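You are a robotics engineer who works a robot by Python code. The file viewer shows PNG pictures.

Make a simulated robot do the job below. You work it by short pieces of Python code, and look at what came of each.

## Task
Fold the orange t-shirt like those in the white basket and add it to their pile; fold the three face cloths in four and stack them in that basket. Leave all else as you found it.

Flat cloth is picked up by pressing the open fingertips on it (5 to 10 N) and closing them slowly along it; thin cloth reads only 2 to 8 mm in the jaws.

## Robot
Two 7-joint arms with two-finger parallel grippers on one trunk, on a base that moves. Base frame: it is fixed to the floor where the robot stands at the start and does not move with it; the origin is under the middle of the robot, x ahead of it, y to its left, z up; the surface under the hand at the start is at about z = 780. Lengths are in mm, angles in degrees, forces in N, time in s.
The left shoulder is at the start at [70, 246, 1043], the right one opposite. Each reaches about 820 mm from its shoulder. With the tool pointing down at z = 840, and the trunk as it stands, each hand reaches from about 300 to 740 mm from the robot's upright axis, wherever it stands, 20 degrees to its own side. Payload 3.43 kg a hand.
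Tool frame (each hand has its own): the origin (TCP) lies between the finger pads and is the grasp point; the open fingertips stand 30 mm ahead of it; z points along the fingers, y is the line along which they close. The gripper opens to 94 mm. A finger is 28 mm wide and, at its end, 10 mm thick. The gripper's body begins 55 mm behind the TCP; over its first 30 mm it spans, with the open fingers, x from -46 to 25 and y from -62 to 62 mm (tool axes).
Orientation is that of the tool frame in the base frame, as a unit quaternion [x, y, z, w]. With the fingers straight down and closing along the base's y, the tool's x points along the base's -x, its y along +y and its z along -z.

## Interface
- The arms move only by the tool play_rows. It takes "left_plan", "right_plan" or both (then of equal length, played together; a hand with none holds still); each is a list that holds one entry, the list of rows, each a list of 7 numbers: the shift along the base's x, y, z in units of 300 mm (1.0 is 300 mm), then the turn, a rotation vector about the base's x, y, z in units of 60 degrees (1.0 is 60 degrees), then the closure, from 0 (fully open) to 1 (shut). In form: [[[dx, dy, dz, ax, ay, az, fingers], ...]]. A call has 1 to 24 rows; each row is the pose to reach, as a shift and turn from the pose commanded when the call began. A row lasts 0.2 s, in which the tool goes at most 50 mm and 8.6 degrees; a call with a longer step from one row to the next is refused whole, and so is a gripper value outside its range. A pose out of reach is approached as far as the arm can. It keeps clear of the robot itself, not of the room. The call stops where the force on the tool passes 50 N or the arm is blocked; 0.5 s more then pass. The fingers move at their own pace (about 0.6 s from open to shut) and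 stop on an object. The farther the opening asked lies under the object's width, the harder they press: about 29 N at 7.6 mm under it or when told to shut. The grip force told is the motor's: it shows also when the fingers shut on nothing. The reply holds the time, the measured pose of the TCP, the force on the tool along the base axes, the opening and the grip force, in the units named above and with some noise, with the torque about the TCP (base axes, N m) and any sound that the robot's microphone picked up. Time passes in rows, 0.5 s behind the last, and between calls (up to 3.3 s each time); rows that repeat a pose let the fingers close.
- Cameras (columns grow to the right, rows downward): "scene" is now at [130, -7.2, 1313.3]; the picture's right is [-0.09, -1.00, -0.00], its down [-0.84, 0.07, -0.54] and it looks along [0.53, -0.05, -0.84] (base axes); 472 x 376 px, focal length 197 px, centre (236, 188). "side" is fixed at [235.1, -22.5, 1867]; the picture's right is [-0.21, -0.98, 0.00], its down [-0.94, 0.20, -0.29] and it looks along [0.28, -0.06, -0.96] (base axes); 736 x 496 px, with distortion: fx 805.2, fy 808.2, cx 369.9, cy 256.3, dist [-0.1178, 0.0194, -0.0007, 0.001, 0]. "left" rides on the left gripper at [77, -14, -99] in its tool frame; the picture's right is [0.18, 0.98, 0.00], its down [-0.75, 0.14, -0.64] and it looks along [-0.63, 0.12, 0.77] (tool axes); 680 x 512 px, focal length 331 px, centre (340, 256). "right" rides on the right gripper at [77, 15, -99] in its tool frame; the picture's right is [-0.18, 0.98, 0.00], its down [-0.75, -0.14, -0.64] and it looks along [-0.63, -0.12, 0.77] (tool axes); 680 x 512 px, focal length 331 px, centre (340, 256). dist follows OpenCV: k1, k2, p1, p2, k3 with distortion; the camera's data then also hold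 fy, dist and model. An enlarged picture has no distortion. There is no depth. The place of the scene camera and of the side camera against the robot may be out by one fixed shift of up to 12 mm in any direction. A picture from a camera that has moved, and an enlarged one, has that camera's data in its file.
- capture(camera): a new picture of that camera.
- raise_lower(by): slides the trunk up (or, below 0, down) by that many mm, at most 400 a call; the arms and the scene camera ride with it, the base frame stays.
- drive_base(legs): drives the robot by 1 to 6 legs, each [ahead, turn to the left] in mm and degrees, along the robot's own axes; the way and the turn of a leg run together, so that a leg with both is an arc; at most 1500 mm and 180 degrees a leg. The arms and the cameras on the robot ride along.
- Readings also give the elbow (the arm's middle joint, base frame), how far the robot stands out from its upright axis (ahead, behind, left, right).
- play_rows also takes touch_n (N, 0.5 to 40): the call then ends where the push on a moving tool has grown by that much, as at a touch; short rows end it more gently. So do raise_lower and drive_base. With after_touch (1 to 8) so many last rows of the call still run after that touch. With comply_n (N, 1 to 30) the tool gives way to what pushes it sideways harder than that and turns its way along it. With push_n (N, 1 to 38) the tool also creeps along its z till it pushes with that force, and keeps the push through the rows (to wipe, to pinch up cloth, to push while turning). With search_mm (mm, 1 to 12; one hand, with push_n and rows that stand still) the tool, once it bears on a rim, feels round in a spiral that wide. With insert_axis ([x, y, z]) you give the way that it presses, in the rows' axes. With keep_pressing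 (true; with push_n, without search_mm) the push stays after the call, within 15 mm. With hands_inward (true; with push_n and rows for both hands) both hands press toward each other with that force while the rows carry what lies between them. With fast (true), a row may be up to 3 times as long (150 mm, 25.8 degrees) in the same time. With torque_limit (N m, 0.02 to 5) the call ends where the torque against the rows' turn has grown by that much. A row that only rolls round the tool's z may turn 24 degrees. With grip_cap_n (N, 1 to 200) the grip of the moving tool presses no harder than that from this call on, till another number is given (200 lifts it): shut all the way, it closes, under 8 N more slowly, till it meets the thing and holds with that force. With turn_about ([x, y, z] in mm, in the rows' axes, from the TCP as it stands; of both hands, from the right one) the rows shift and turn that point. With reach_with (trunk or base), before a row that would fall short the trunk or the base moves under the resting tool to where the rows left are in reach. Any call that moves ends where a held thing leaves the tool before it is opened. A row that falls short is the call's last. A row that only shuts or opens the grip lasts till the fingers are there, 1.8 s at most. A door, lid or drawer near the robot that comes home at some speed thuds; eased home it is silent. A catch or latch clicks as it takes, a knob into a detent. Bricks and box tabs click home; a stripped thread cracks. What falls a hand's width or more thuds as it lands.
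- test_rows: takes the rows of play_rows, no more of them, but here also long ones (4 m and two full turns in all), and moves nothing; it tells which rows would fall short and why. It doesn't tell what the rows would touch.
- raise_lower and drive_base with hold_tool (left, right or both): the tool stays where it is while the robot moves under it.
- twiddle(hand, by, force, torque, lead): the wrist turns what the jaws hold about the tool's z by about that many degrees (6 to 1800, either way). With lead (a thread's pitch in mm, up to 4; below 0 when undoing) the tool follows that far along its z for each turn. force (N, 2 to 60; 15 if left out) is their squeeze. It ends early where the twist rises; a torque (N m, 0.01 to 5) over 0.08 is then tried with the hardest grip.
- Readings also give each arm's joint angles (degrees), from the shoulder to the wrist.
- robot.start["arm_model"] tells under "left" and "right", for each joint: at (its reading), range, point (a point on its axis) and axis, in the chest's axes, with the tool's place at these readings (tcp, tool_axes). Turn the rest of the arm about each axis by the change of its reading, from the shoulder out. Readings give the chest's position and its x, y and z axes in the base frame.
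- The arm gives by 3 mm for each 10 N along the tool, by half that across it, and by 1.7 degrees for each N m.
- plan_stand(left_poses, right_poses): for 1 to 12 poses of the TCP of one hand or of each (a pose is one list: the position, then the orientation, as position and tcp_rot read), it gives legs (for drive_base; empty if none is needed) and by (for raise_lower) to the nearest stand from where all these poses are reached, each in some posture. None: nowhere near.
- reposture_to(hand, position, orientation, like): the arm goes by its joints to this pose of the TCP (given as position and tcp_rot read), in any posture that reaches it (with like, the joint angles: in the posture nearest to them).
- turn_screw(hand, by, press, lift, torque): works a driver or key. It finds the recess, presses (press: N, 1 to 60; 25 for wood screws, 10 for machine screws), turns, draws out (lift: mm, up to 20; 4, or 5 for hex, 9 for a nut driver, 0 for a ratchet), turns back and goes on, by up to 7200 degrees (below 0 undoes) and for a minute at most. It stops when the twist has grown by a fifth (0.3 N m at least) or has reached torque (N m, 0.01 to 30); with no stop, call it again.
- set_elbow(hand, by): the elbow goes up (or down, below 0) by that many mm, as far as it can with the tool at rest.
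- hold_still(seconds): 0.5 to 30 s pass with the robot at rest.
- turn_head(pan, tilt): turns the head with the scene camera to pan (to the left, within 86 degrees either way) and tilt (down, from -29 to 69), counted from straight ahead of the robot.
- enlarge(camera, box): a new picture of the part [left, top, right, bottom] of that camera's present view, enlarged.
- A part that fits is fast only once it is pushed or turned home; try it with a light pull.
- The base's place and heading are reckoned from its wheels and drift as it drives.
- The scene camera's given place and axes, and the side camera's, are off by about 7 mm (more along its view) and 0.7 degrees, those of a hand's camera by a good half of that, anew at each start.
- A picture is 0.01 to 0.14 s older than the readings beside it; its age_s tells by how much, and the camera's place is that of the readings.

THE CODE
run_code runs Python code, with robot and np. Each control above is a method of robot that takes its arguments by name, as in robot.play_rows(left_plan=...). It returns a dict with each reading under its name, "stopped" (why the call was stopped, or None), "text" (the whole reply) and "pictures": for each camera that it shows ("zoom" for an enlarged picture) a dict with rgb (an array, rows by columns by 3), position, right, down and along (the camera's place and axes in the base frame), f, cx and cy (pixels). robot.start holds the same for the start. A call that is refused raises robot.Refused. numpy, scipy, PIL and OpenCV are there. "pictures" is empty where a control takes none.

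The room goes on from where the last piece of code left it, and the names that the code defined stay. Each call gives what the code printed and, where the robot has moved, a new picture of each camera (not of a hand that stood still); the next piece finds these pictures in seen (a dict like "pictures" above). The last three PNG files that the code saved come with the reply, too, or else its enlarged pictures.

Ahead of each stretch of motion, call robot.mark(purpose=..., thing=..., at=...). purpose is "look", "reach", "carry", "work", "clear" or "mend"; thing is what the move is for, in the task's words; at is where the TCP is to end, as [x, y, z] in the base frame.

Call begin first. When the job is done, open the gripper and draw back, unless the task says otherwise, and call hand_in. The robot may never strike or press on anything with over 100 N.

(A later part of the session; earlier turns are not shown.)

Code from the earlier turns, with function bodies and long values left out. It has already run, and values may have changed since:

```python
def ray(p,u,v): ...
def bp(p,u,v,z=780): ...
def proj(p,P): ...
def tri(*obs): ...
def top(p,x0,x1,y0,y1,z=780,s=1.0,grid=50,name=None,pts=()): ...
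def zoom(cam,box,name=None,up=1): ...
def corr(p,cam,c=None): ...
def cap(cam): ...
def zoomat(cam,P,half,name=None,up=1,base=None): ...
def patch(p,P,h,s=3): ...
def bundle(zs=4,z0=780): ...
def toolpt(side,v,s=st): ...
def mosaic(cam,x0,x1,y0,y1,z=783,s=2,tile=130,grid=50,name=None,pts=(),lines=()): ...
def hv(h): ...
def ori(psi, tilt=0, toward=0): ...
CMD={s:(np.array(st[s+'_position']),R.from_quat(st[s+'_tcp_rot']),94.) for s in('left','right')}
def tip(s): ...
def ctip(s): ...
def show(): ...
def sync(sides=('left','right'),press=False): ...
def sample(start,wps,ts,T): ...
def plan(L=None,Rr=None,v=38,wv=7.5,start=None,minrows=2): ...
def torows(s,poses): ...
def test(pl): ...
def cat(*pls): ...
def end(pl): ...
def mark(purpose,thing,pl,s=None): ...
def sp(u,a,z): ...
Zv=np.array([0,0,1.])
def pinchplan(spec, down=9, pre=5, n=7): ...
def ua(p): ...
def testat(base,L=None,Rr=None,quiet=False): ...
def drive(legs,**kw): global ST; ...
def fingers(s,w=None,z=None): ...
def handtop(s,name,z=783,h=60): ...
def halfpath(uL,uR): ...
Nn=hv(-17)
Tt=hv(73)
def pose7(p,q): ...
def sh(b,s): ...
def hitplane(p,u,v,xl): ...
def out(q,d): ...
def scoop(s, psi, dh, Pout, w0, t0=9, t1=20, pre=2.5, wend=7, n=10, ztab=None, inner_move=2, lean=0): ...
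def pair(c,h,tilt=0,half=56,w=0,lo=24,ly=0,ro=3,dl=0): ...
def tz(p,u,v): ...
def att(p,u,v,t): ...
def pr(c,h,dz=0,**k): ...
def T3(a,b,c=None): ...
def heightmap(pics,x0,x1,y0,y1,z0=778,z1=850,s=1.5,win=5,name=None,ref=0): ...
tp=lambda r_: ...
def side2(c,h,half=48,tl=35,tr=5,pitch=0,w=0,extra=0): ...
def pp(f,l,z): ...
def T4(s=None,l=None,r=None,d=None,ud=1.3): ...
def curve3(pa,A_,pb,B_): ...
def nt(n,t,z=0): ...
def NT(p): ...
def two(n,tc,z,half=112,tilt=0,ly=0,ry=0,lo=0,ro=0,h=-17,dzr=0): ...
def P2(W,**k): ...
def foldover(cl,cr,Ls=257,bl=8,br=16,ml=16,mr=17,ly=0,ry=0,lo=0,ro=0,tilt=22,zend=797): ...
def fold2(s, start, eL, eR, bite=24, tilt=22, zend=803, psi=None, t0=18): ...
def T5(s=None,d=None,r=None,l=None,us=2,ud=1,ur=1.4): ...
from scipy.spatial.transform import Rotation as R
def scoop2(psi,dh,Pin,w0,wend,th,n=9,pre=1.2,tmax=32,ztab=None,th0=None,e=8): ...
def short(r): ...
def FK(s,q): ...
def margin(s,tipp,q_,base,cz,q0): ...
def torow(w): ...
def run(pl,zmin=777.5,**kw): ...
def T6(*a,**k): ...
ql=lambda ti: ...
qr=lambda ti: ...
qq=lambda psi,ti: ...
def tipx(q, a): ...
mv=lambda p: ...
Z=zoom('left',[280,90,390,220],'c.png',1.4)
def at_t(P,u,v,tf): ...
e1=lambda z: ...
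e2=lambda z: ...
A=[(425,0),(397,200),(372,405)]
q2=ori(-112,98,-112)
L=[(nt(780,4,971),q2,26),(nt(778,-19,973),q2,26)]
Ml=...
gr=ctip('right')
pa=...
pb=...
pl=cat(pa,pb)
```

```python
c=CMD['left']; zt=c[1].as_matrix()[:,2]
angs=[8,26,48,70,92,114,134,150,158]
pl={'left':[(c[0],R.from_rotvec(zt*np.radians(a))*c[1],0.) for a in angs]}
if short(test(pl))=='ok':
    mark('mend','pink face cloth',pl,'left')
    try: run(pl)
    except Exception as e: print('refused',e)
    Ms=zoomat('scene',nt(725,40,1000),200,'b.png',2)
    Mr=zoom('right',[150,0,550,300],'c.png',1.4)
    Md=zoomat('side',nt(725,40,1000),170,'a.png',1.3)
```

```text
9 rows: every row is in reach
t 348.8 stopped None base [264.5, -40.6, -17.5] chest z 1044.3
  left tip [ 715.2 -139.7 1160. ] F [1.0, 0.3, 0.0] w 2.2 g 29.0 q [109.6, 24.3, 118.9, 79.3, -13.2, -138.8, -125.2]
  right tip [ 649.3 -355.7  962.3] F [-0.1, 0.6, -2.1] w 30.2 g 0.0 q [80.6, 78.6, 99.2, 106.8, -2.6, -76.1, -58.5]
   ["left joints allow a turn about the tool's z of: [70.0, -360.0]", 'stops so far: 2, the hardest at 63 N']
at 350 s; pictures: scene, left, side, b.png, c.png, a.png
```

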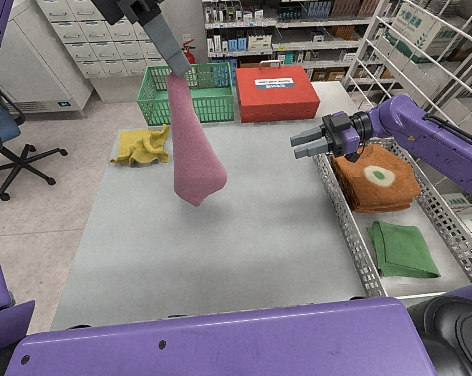

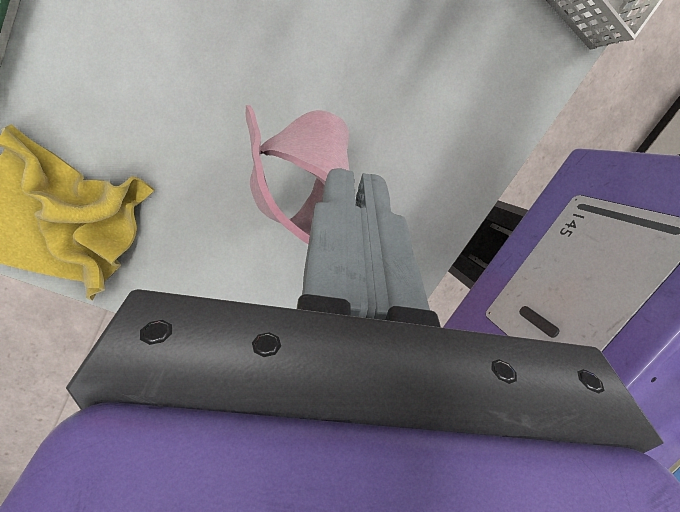

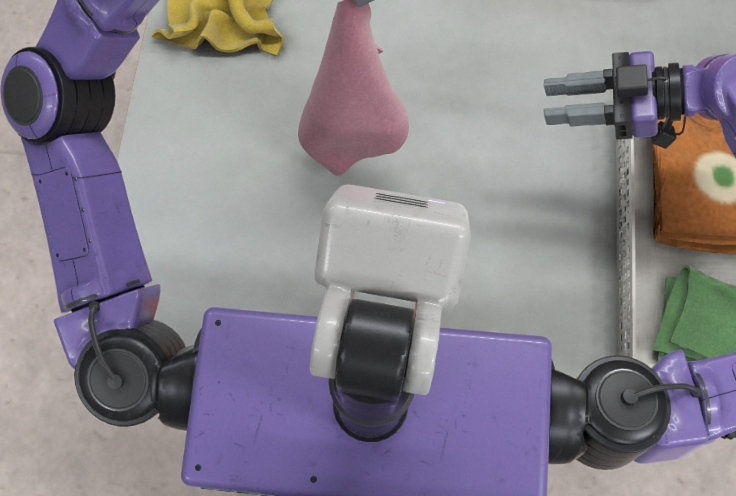

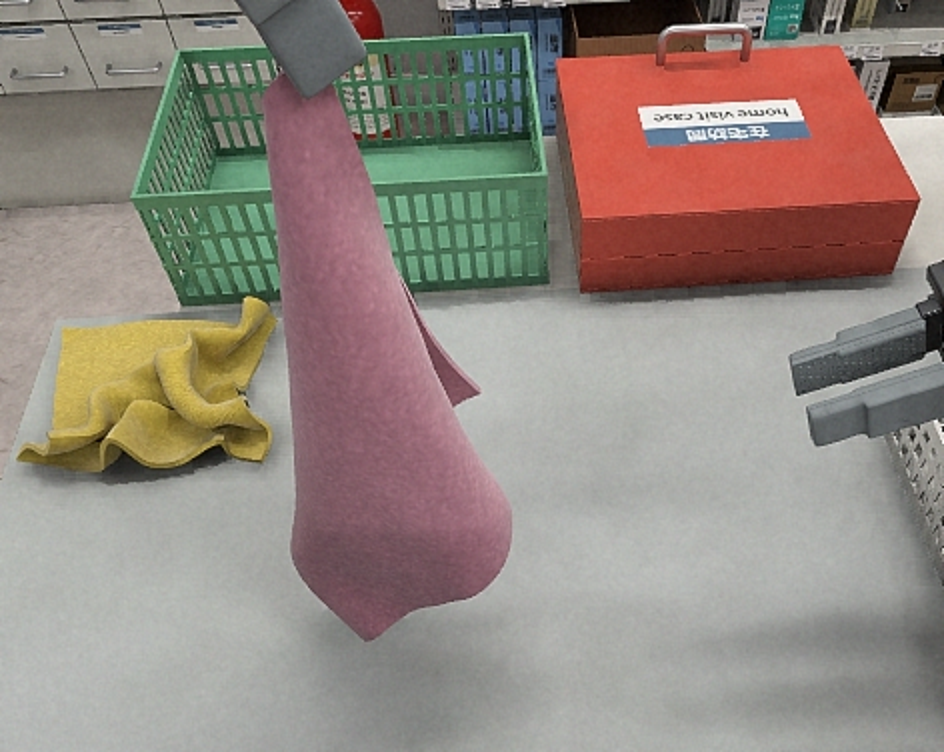

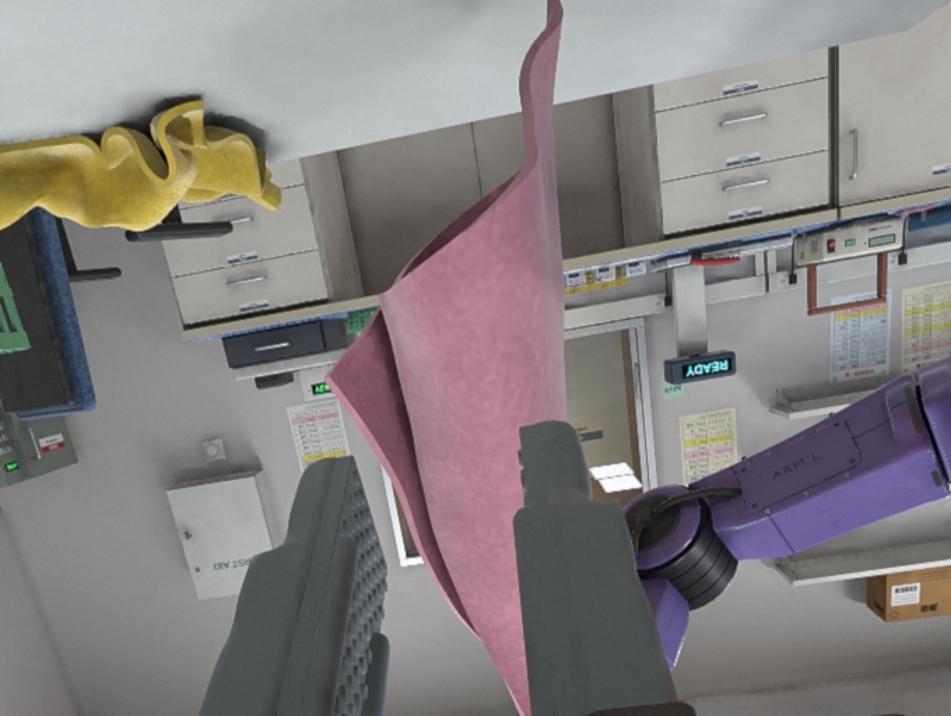

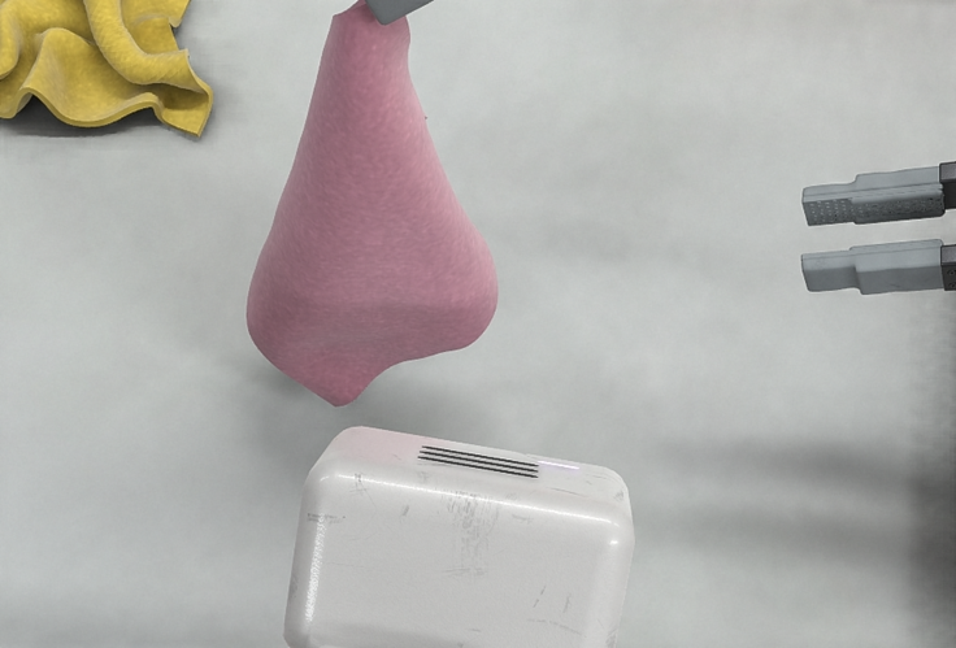

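```python
Ml=zoom('left',[200,70,440,250],'a.png',1.4)
Pl=cap('left')
p,e=tri((Ms,479/2,392/2),(Mr,328/1.4,380/1.4),(Pl,248,105));print('corner',NT(p),e); C2=p
def match(P,uv,Q,poly,k=1.):
    poly=np.array(poly,float);ss=np.linspace(0,len(poly)-1,200)
    pts=np.c_[np.interp(ss,range(len(poly)),poly[:,0]),np.interp(ss,range(len(poly)),poly[:,1])]/k
    b=min((tri((P,*uv),(Q,*q_)) for q_ in pts),key=lambda r:r[1][0]);return NT(b[0]),b[1]
up_=[(328,380),(370,450),(400,520),(440,590),(478,635),(520,710)]
for uv in [(462,372),(440,343),(415,300)]: print('up edge',match(Ms,(uv[0]/2,uv[1]/2),Mr,up_,1.4))
print('low edge',match(Ms,(454/2,405/2),Mr,[(328,380),(380,310),(410,260)],1.4))
Ms=zoomat('scene',tip('left')-25*Zv,55,'b.png',2)
```

```text
corner [788.2  49.9 938.8] [14.8, 7.6, 12.8]
up edge (array([787.1,  48.9, 945.2]), [1.6, 1.6])
up edge (array([780.9,  59.4, 973.3]), [0.1, 0.1])
up edge (array([ 773.5,   68.4, 1012. ]), [0.0, 0.0])
low edge (array([771.3,  56.1, 930.8]), [0.0, 0.0])
at 354 s; pictures: a.png, b.png
```

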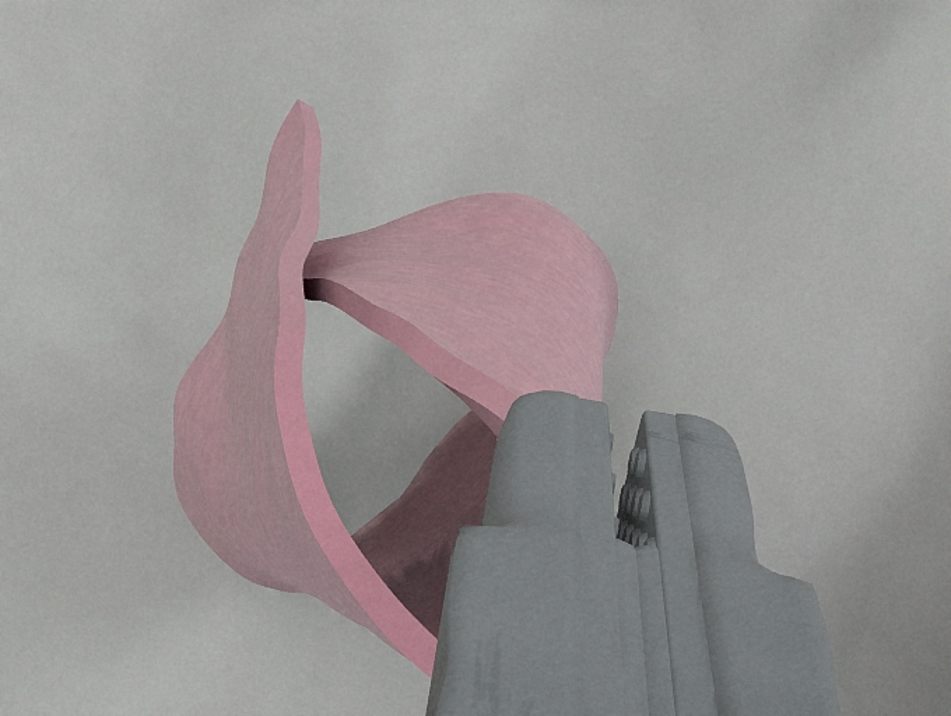

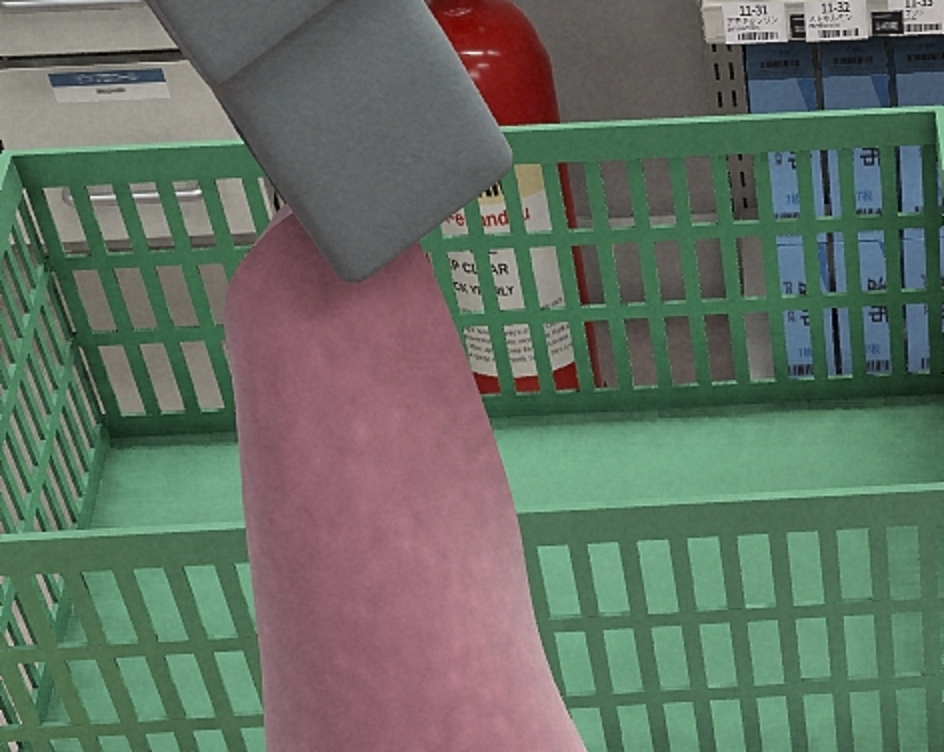

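```python
Ms=zoomat('scene',nt(780,50,960),80,'b.png',2)
Mr=zoomat('right',nt(780,50,960),80,'c.png',1.4)
Ml=zoom('left',[200,70,440,250],'a.png',1.4)
```

```text
at 354 s; pictures: b.png, c.png, a.png
```

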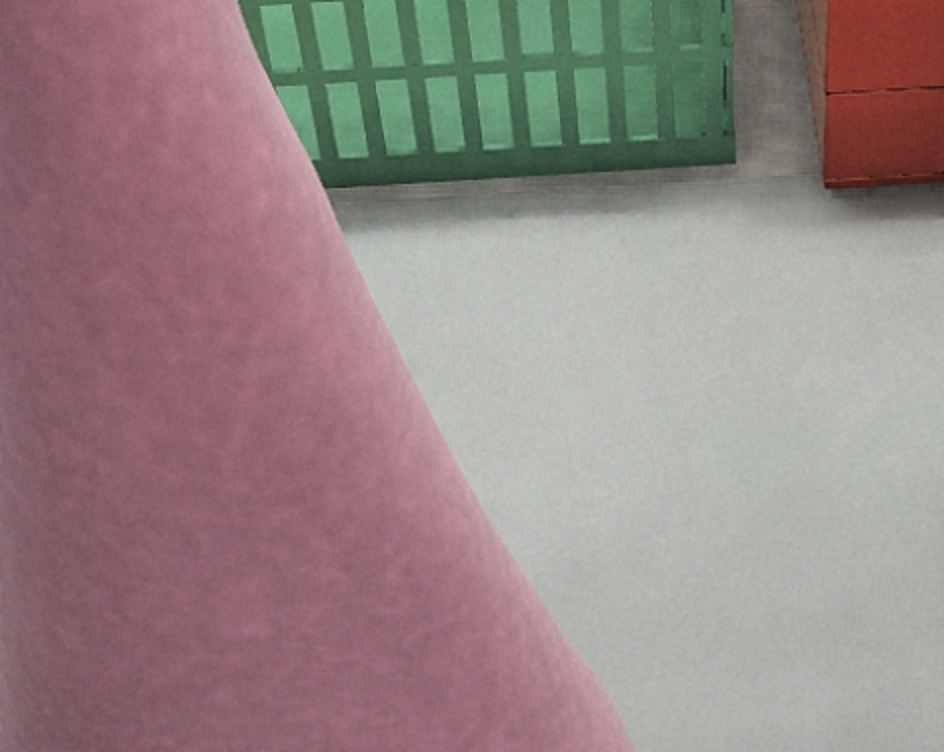

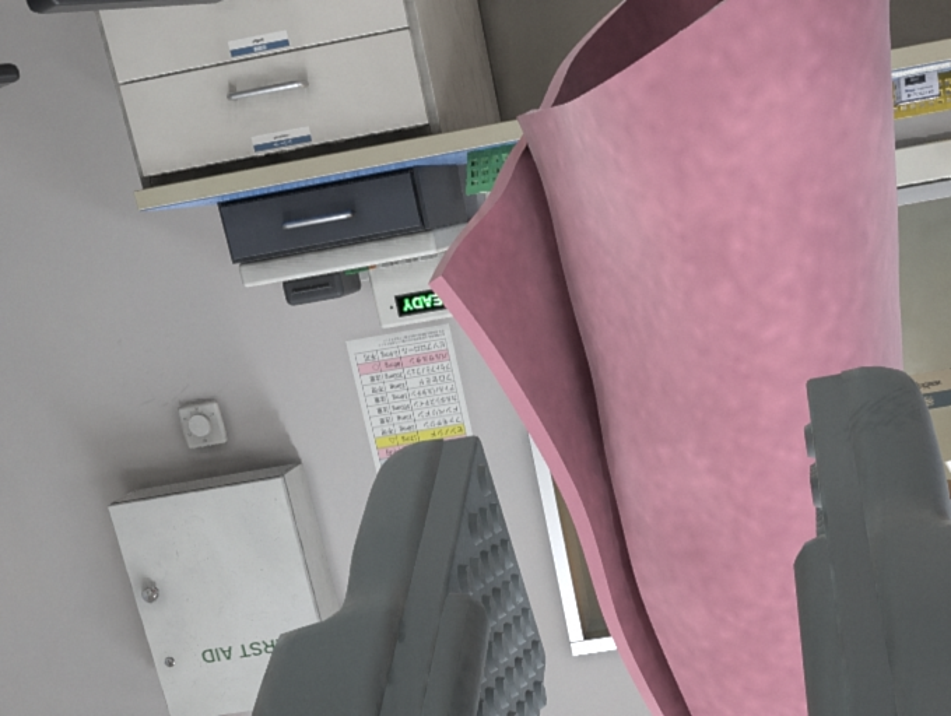

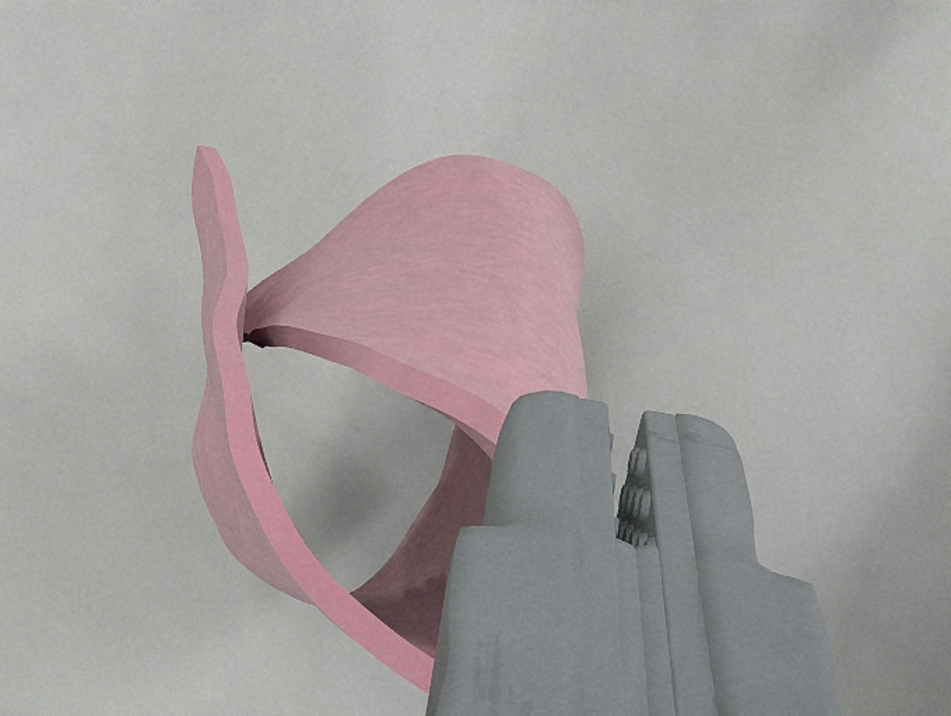

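```python
Ml2=zoom('left',[200,70,440,250],'a.png',1.4)
m=lambda P:(P['rgb'][...,0].astype(int)-P['rgb'][...,1])>25
print('changed px',(m(Ml)^m(Ml2)).sum())
p,e=tri((Mr,436/1.4,281/1.4),(Ml,207/1.4,148/1.4));print('corner',NT(p),e); C2=p
p,e=tri((Mr,522/1.4,118/1.4),(Ml,250/1.4,335/1.4));print('other corner',NT(p),e)
lp=[(207,148),(228,215),(236,270),(226,320),(232,410),(270,520),(330,600),(425,672)]
for uv in [(480,340),(522,410),(565,480),(600,560),(640,660)]: print('up edge',match(Mr,(uv[0]/1.4,uv[1]/1.4),Ml,lp,1.4))
for uv in [(480,215),(522,150)]: print('low edge',match(Mr,(uv[0]/1.4,uv[1]/1.4),Ml,[(203,148),(198,185),(207,240),(208,330),(213,380)],1.4))
print('cone right',[NT(bp(Ml,u/1.4,v/1.4,z)).round(0) for u,v,z in [(350,225,905),(450,155,900),(570,205,885)]])
```

```text
changed px 1366
corner [787.   54.6 942.8] [0.5, 0.5]
other corner [762.3  90.4 911.3] [3.6, 3.6]
up edge (array([780.7,  60.8, 957.3]), [0.1, 0.1])
up edge (array([775.3,  66. , 975. ]), [0.1, 0.1])
up edge (array([769.6,  73.5, 994.1]), [0.0, 0.0])
up edge (array([ 766.3,   83.2, 1017.2]), [0.0, 0.0])
up edge (array([ 761.7,   89.4, 1046.7]), [0.1, 0.1])
low edge (array([777.8,  76. , 930.7]), [0.0, 0.0])
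low edge (array([768.2,  96.4, 917.9]), [0.0, 0.0])
cone right [array([748.,  51., 905.]), array([732.,  20., 900.]), array([693.,  12., 885.])]
at 354 s; pictures: a.png
```

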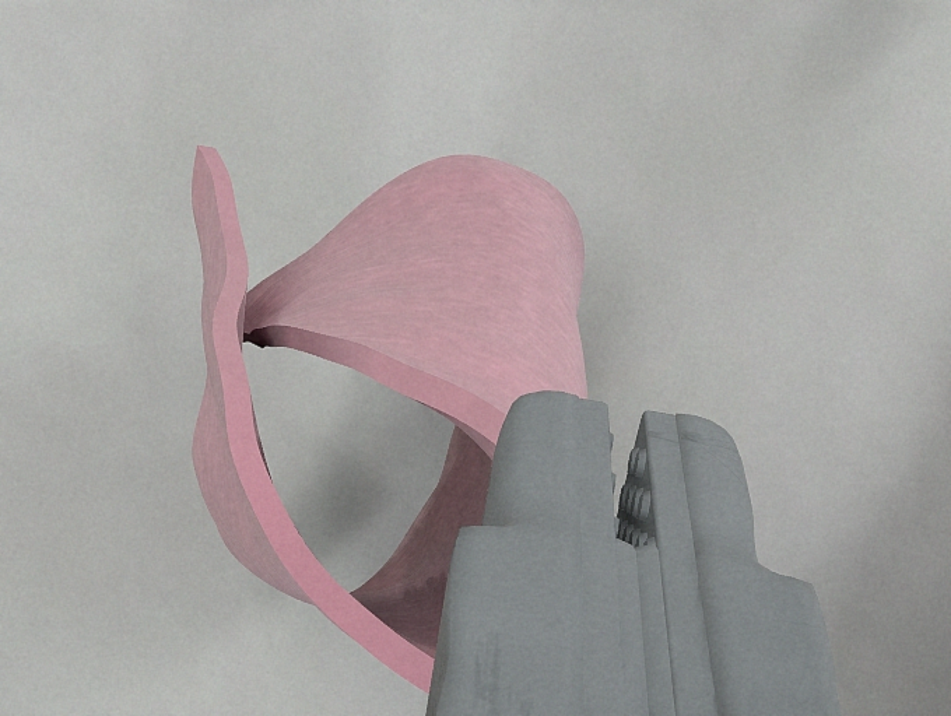

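```python
nv=lambda a:(a[0]*Nn+a[1]*Tt+a[2]*Zv)/np.linalg.norm(a)
u=nv([-11.7,11.4,32]);v=nv([-9.2,21.4,-12.1]);nrm=np.cross(u,v);nrm/=np.linalg.norm(nrm)
zt=np.cross(nrm,u);xt=-u;qR=R.from_matrix(np.c_[xt,np.cross(zt,xt),zt])
print(NT(zt),np.degrees((qR*CMD['right'][1].inv()).magnitude()))
T=C2+15*u+17*zt
pl=cat(plan(None,[(T-85*zt,qR,24),(T-40*zt,qR,23)],v=30,wv=7))
if short(test(pl))=='ok':
    mark('mend','pink face cloth',pl,'right'); run(pl)
    Mr=zoom('right',[200,60,480,270],'c.png',1.4)
    Ml=zoom('left',[170,30,440,240],'a.png',1.4)
```

```text
[-0.4  0.8 -0.4] 29.38631346136246
10 rows: every row is in reach
t 356.9 stopped None base [264.5, -40.6, -17.5] chest z 1043.8
  left tip [ 715.4 -139.4 1159.8] F [1.4, 1.0, -0.2] w 2.2 g 29.4 q [109.7, 24.3, 118.9, 79.2, -13.1, -138.8, -125.2]
  right tip [ 767.5 -192.6  968. ] F [0.0, 0.3, -2.0] w 24.2 g 0.1 q [85.2, 30.3, 100.5, 70.8, -4.9, -94.4, -59.5]
   ["right joints allow a turn about the tool's z of: [260.0, -140.0]", 'stops so far: 2, the hardest at 63 N']
at 358 s; pictures: scene, right, side, c.png, a.png
```

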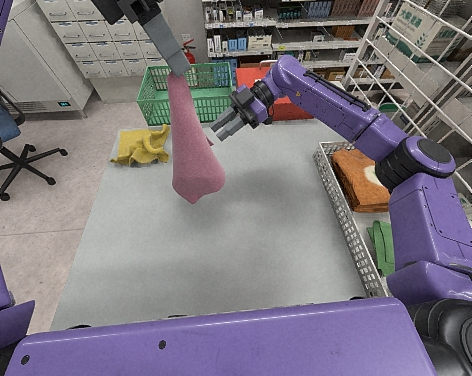

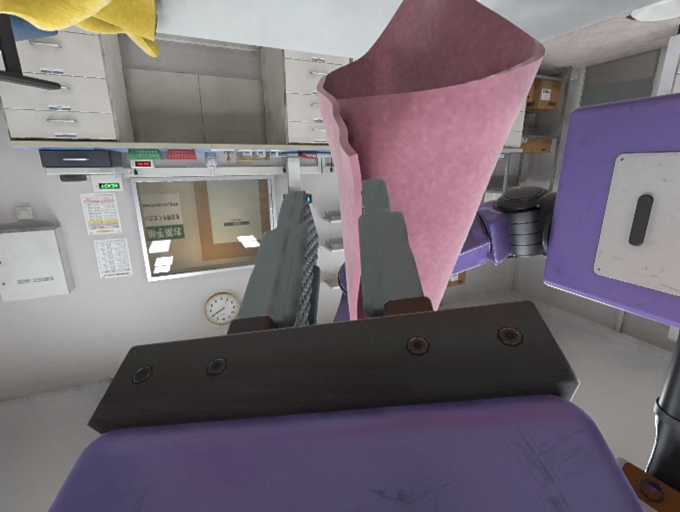

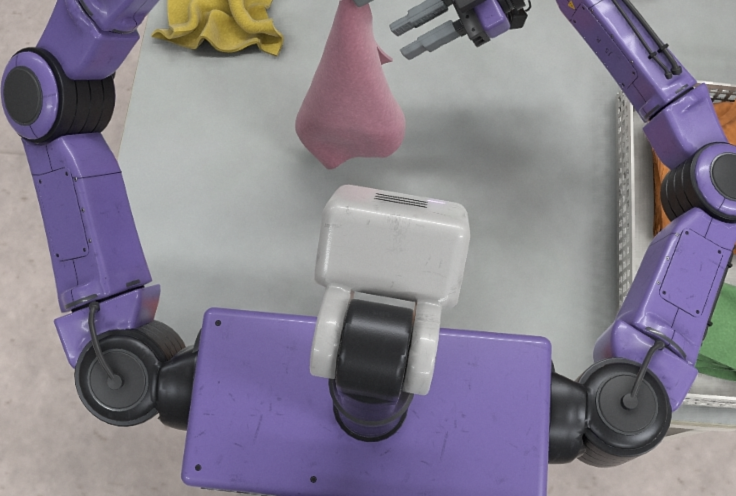

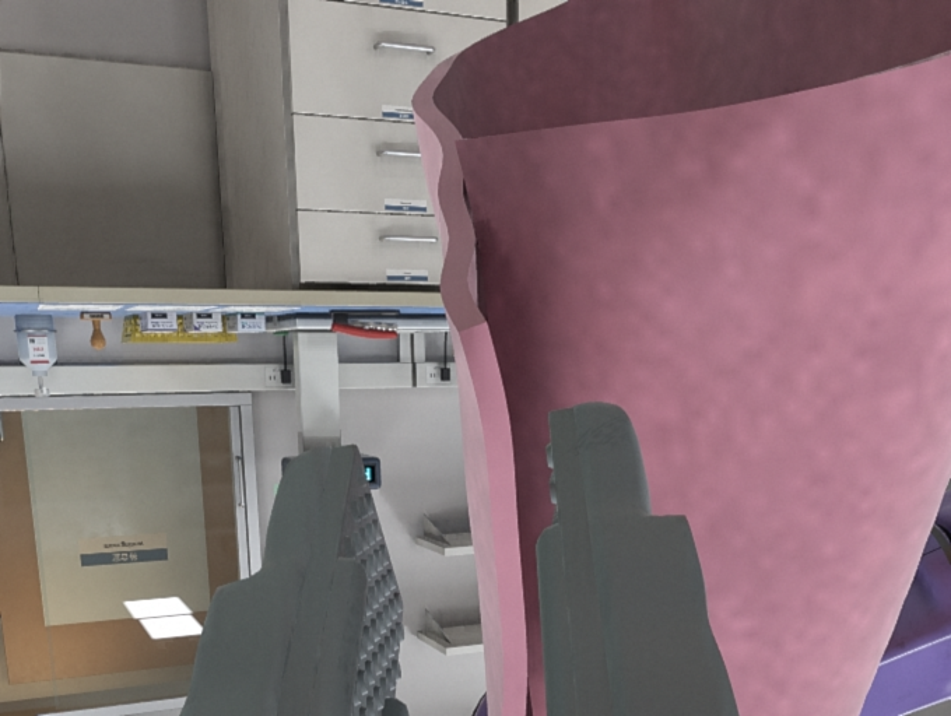

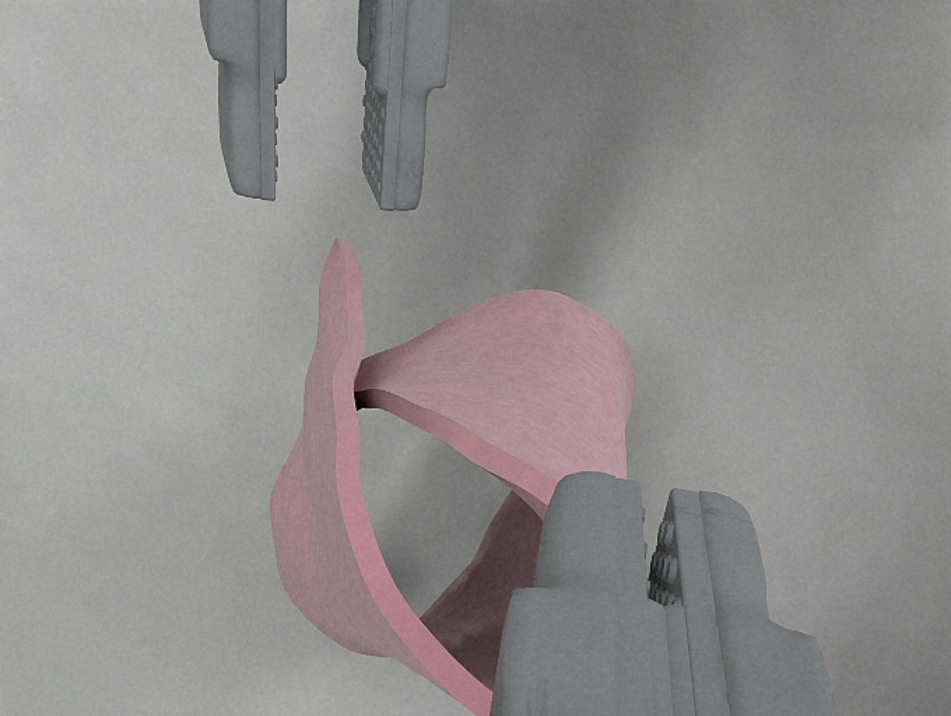

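```python
T2=T-4*zt-1.5*Zv
pl=plan(None,[(T2-24*zt,qR,34),(T2,qR,34)],v=14)
pl=cat(pl,{'right':[torow((T2,qR,0.))]})
mark('mend','pink face cloth',pl,'right'); run(pl)
Mr=zoom('right',[200,60,480,270],'c.png',1.4)
Ml=zoom('left',[170,30,440,240],'a.png',1.4)
```

```text
t 359.5 stopped None base [264.5, -40.6, -17.5] chest z 1043.8
  left tip [ 715.4 -139.5 1159.9] F [1.3, 1.0, -0.2] w 2.2 g 29.0 q [109.7, 24.3, 118.9, 79.2, -13.1, -138.8, -125.2]
  right tip [ 763.4 -159.7  951.3] F [-0.3, 0.5, -2.6] w 2.6 g 28.7 q [83.9, 28.8, 99.2, 74.1, -8.4, -87.8, -61.4]
   ["right joints allow a turn about the tool's z of: [270.0, -140.0]", 'stops so far: 2, the hardest at 63 N']
at 360 s; pictures: scene, right, side, c.png, a.png
```

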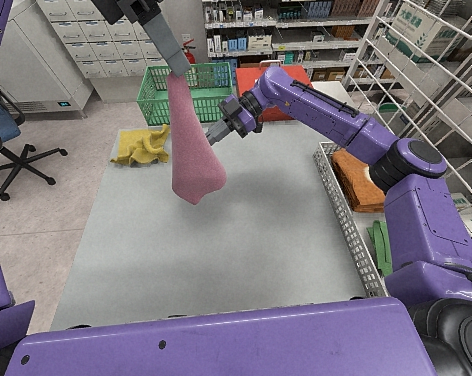

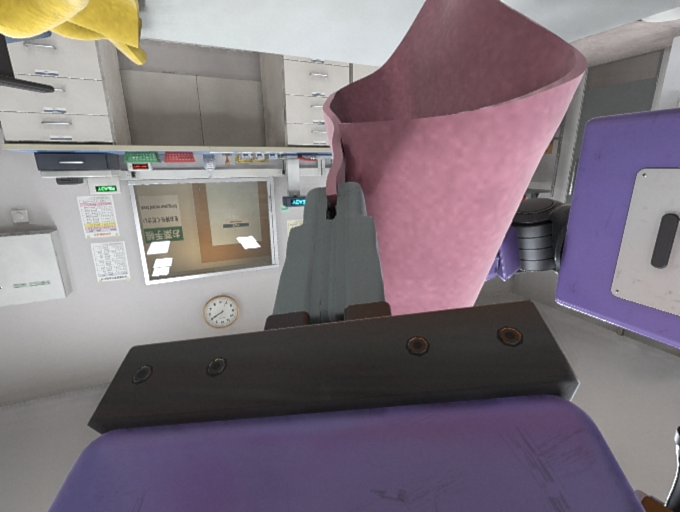

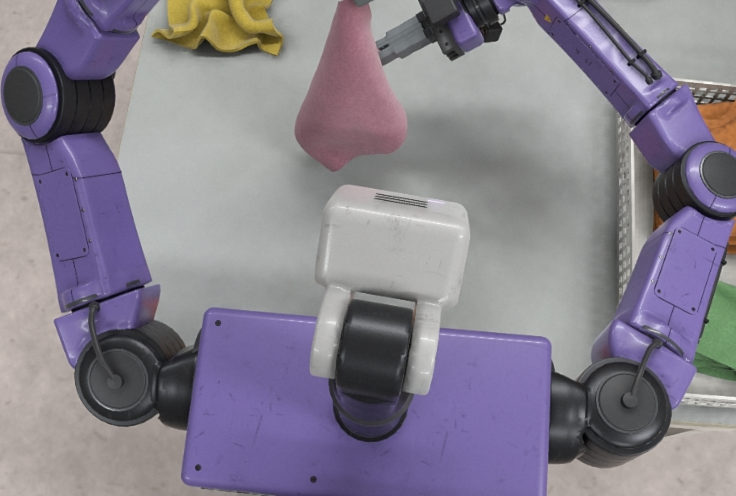

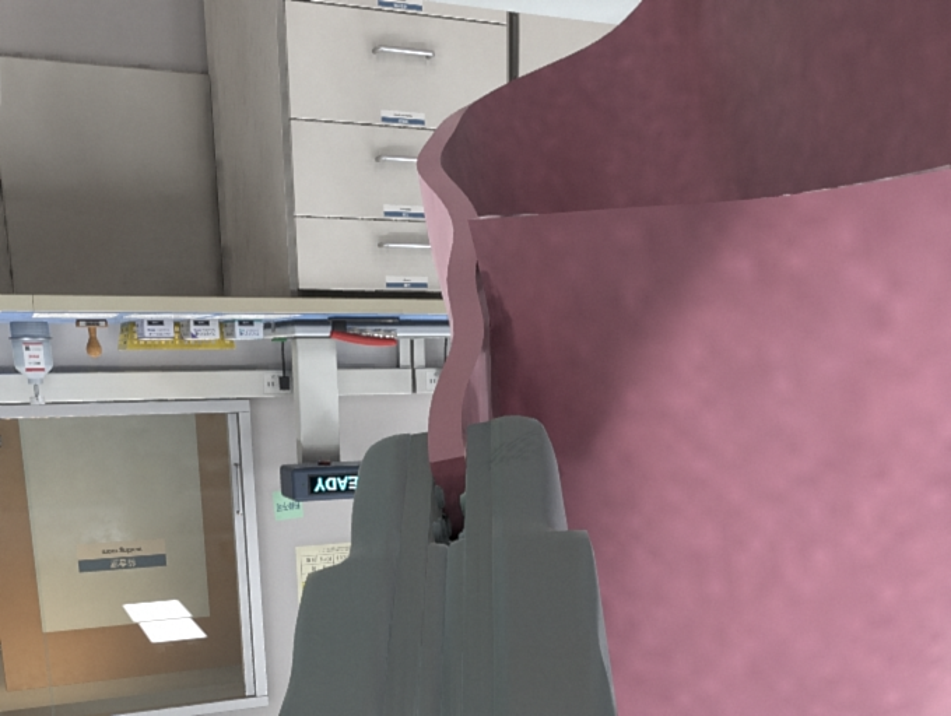

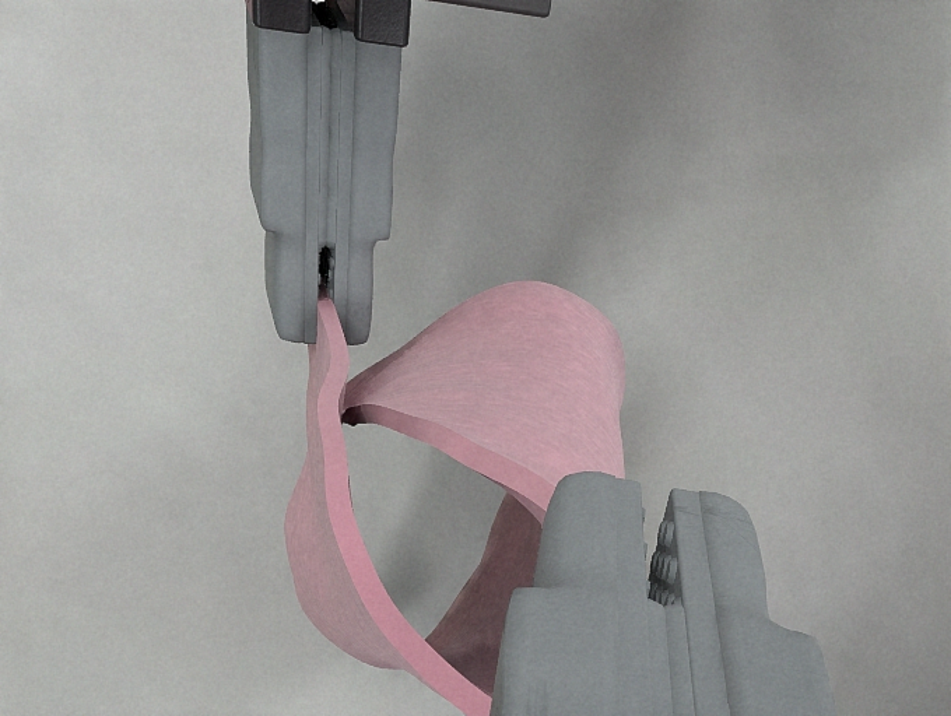

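```python
for ps in (20,30,42):
    L=[(nt(755,115,1125),ori((95+ps)/2,14,-85),0),(nt(785,135,1060),ori(ps,10,-30),0)]
    Rr=[(nt(795,-15,990),ori(82,38,70),0),(nt(795,-65,1056),ori(73,12,-17),0)]
    pl=plan(L,Rr,v=28,wv=7)
    if short(test(pl))=='ok':
        print(ps);mark('mend','pink face cloth',pl,'right'); run(pl)
        Ms=zoomat('scene',nt(790,35,950),170,'b.png',2)
        Ml=zoom('left',[120,0,600,360],'a.png',1.4);Mr=zoom('right',[120,0,600,360],'c.png',1.4)
        break
```

```text
14 rows: left hand would fall short: row 12, 13, 14 (row 12: joint 6, 7 at its end (1 is at the shoulder); short by 15.0 mm and 8.0 degrees; another posture of the arm reaches the last pose; with reach_with the robot looks for a place from which the rows are in reach)
13 rows: left hand would fall short: row 12, 13 (row 12: joint 6, 7 at its end (1 is at the shoulder); short by 7.0 mm and 3.0 degrees; another posture of the arm reaches the last pose; with reach_with the robot looks for a place from which the rows are in reach)
13 rows: every row is in reach
42
t 363.4 stopped None base [264.5, -40.6, -17.5] chest z 1044.5
  left tip [ 790.1  -99.4 1060.7] F [0.1, -0.3, -0.1] w 2.2 g 28.9 q [96.0, 25.3, 121.4, 87.4, -21.7, -162.0, -167.9]
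  right tip [ 740.9 -294.8 1057.7] F [0.6, 0.7, -0.3] w 2.6 g 29.0 q [130.2, 28.8, 74.9, 86.5, -29.4, -110.0, -0.7]
   ["left joints allow a turn about the tool's z of: [0.0, -360.0]", "right joints allow a turn about the tool's z of: [230.0, -210.0]", 'stops so far: 2, the hardest at 63 N']
at 364 s; pictures: scene, right, left, side, b.png, a.png, c.png
```

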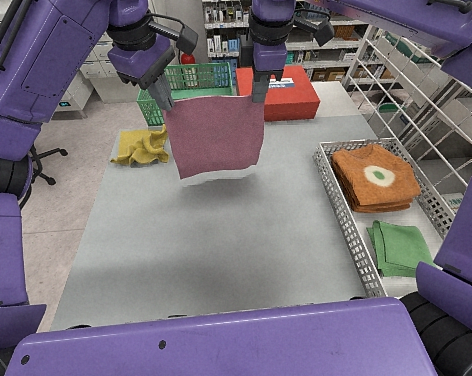

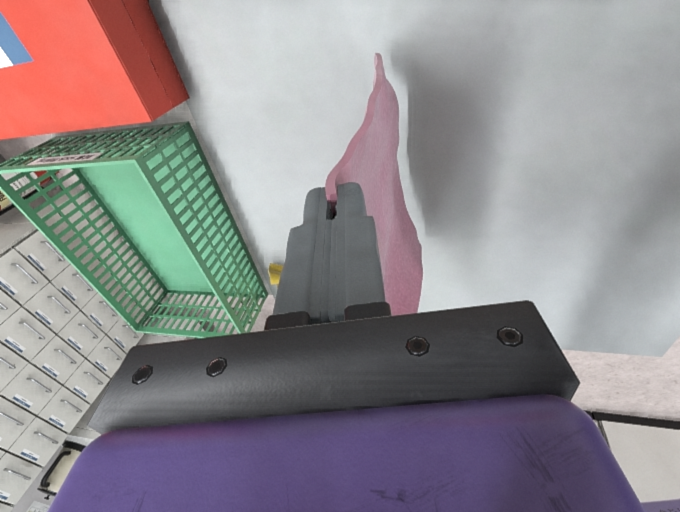

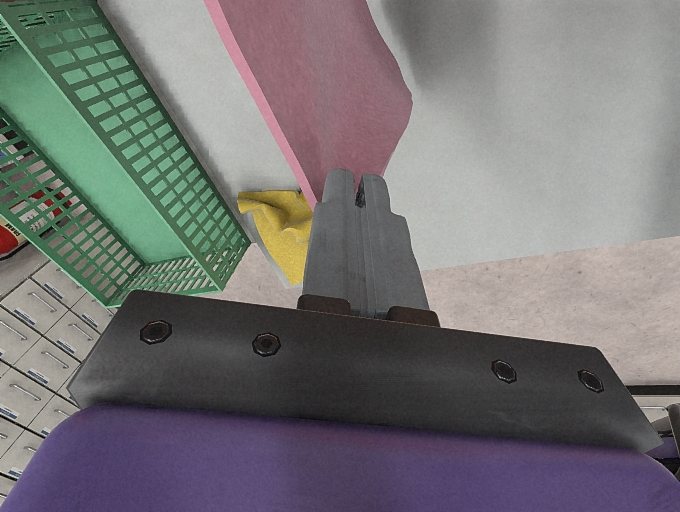

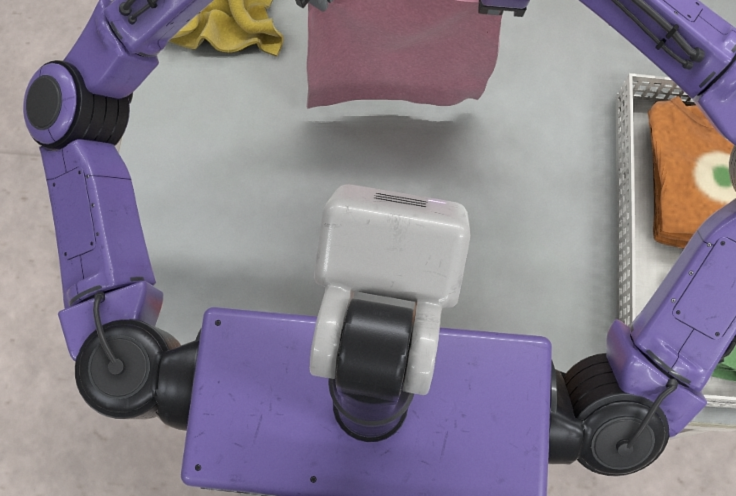

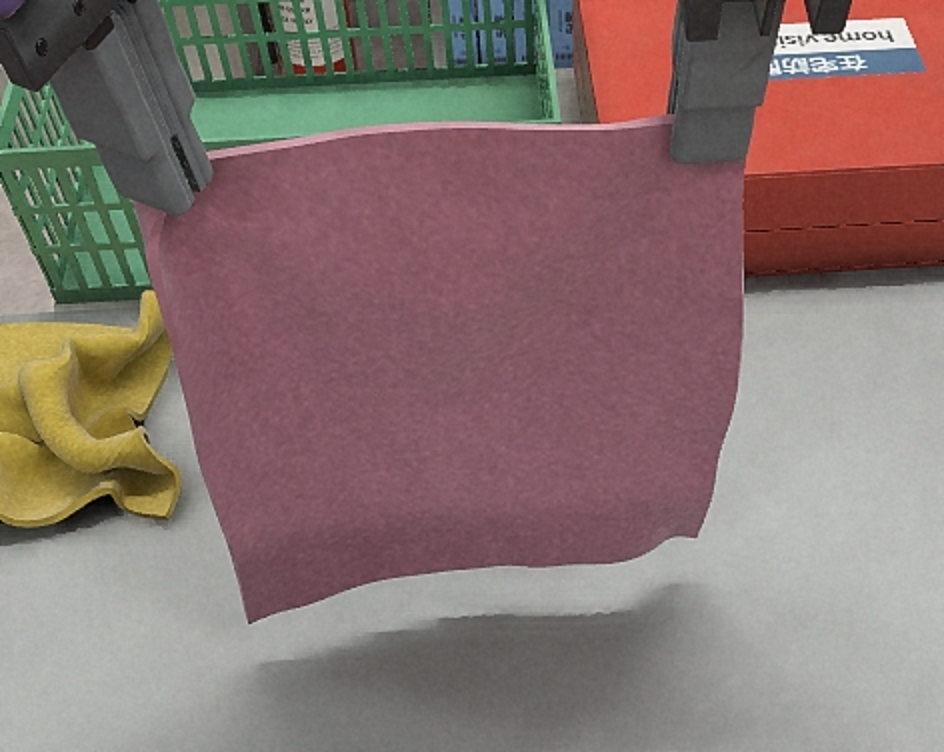

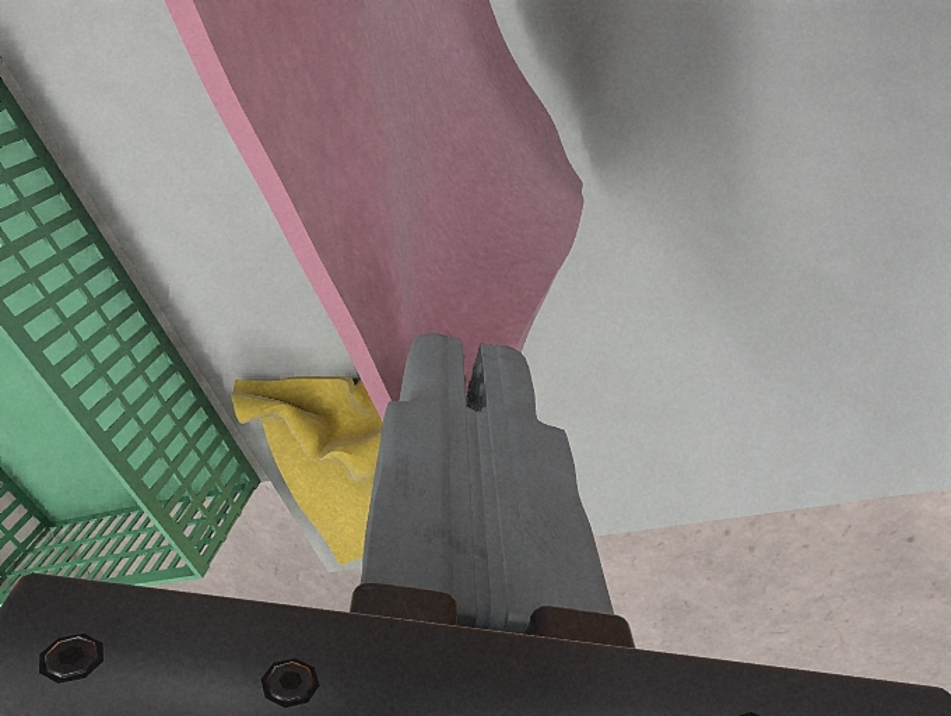

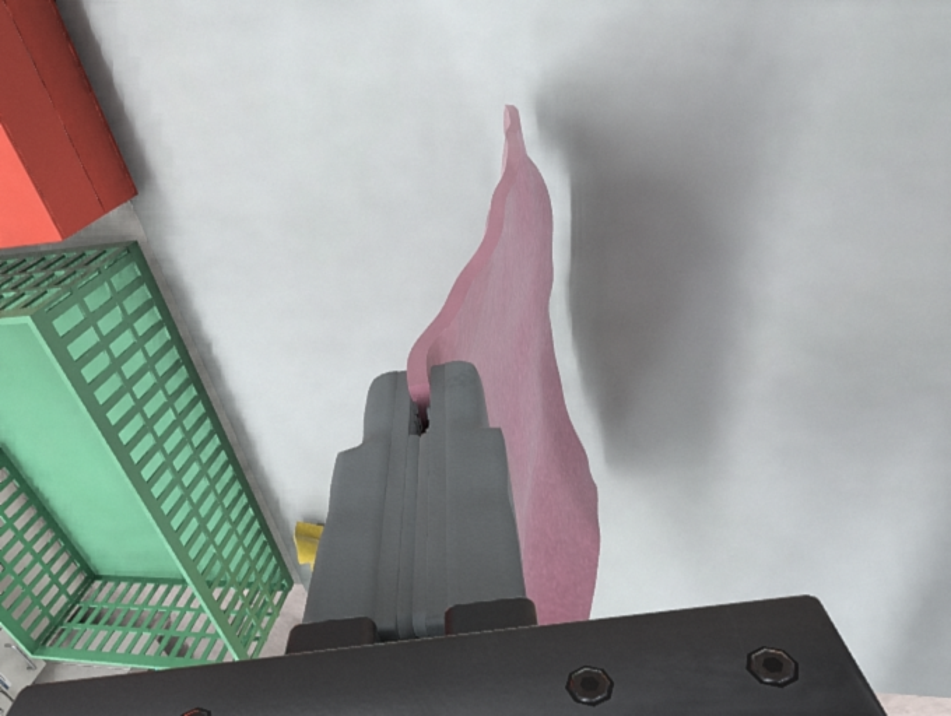

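```python
for ps,ti in ((42,12),(50,14),(58,16)):
    qL=ori(ps,ti,-85)
    L=[(nt(790,137,1038),ori(43,11,-55),0),(nt(752,138,1008),qL,0),(nt(672,138,968),qL,0),(nt(592,138,897),qL,0)]
    Rr=[(nt(800,-65,1035),ori(73,13,-17),0),(nt(762,-66,1005),ori(73,12,-17),0),(nt(682,-66,965),ori(73,8,-17),0),(nt(602,-66,894),ori(73,0,-17),0)]
    pl=plan(L,Rr,v=24,wv=7)
    if short(test(pl))=='ok':
        print(ps);mark('work','pink face cloth',pl,'right'); run(pl)
        Ms=zoomat('scene',nt(700,35,800),190,'b.png',2)
        Ml=zoom('left',[0,0,680,512],'a.png',1.4);Mr=zoom('right',[0,0,680,512],'c.png',1.4)
        break
```

```text
14 rows: every row is in reach
42
t 367.8 stopped None base [264.5, -40.6, -17.5] chest z 1044.0
  left tip [605.9 -40.4 896.9] F [1.1, -0.2, 0.8] w 2.2 g 29.1 q [57.2, 43.4, 135.0, 140.8, -39.0, -141.2, -159.4]
  right tip [ 556.5 -238.7  896.1] F [0.4, 0.1, 0.8] w 2.6 g 29.1 q [127.8, 43.4, 68.9, 131.6, -37.9, -91.9, 16.8]
   ["left joints allow a turn about the tool's z of: [30.0, -360.0]", "right joints allow a turn about the tool's z of: [200.0, -240.0]", 'stops so far: 2, the hardest at 63 N']
at 368 s; pictures: scene, right, left, side, b.png, a.png, c.png
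```

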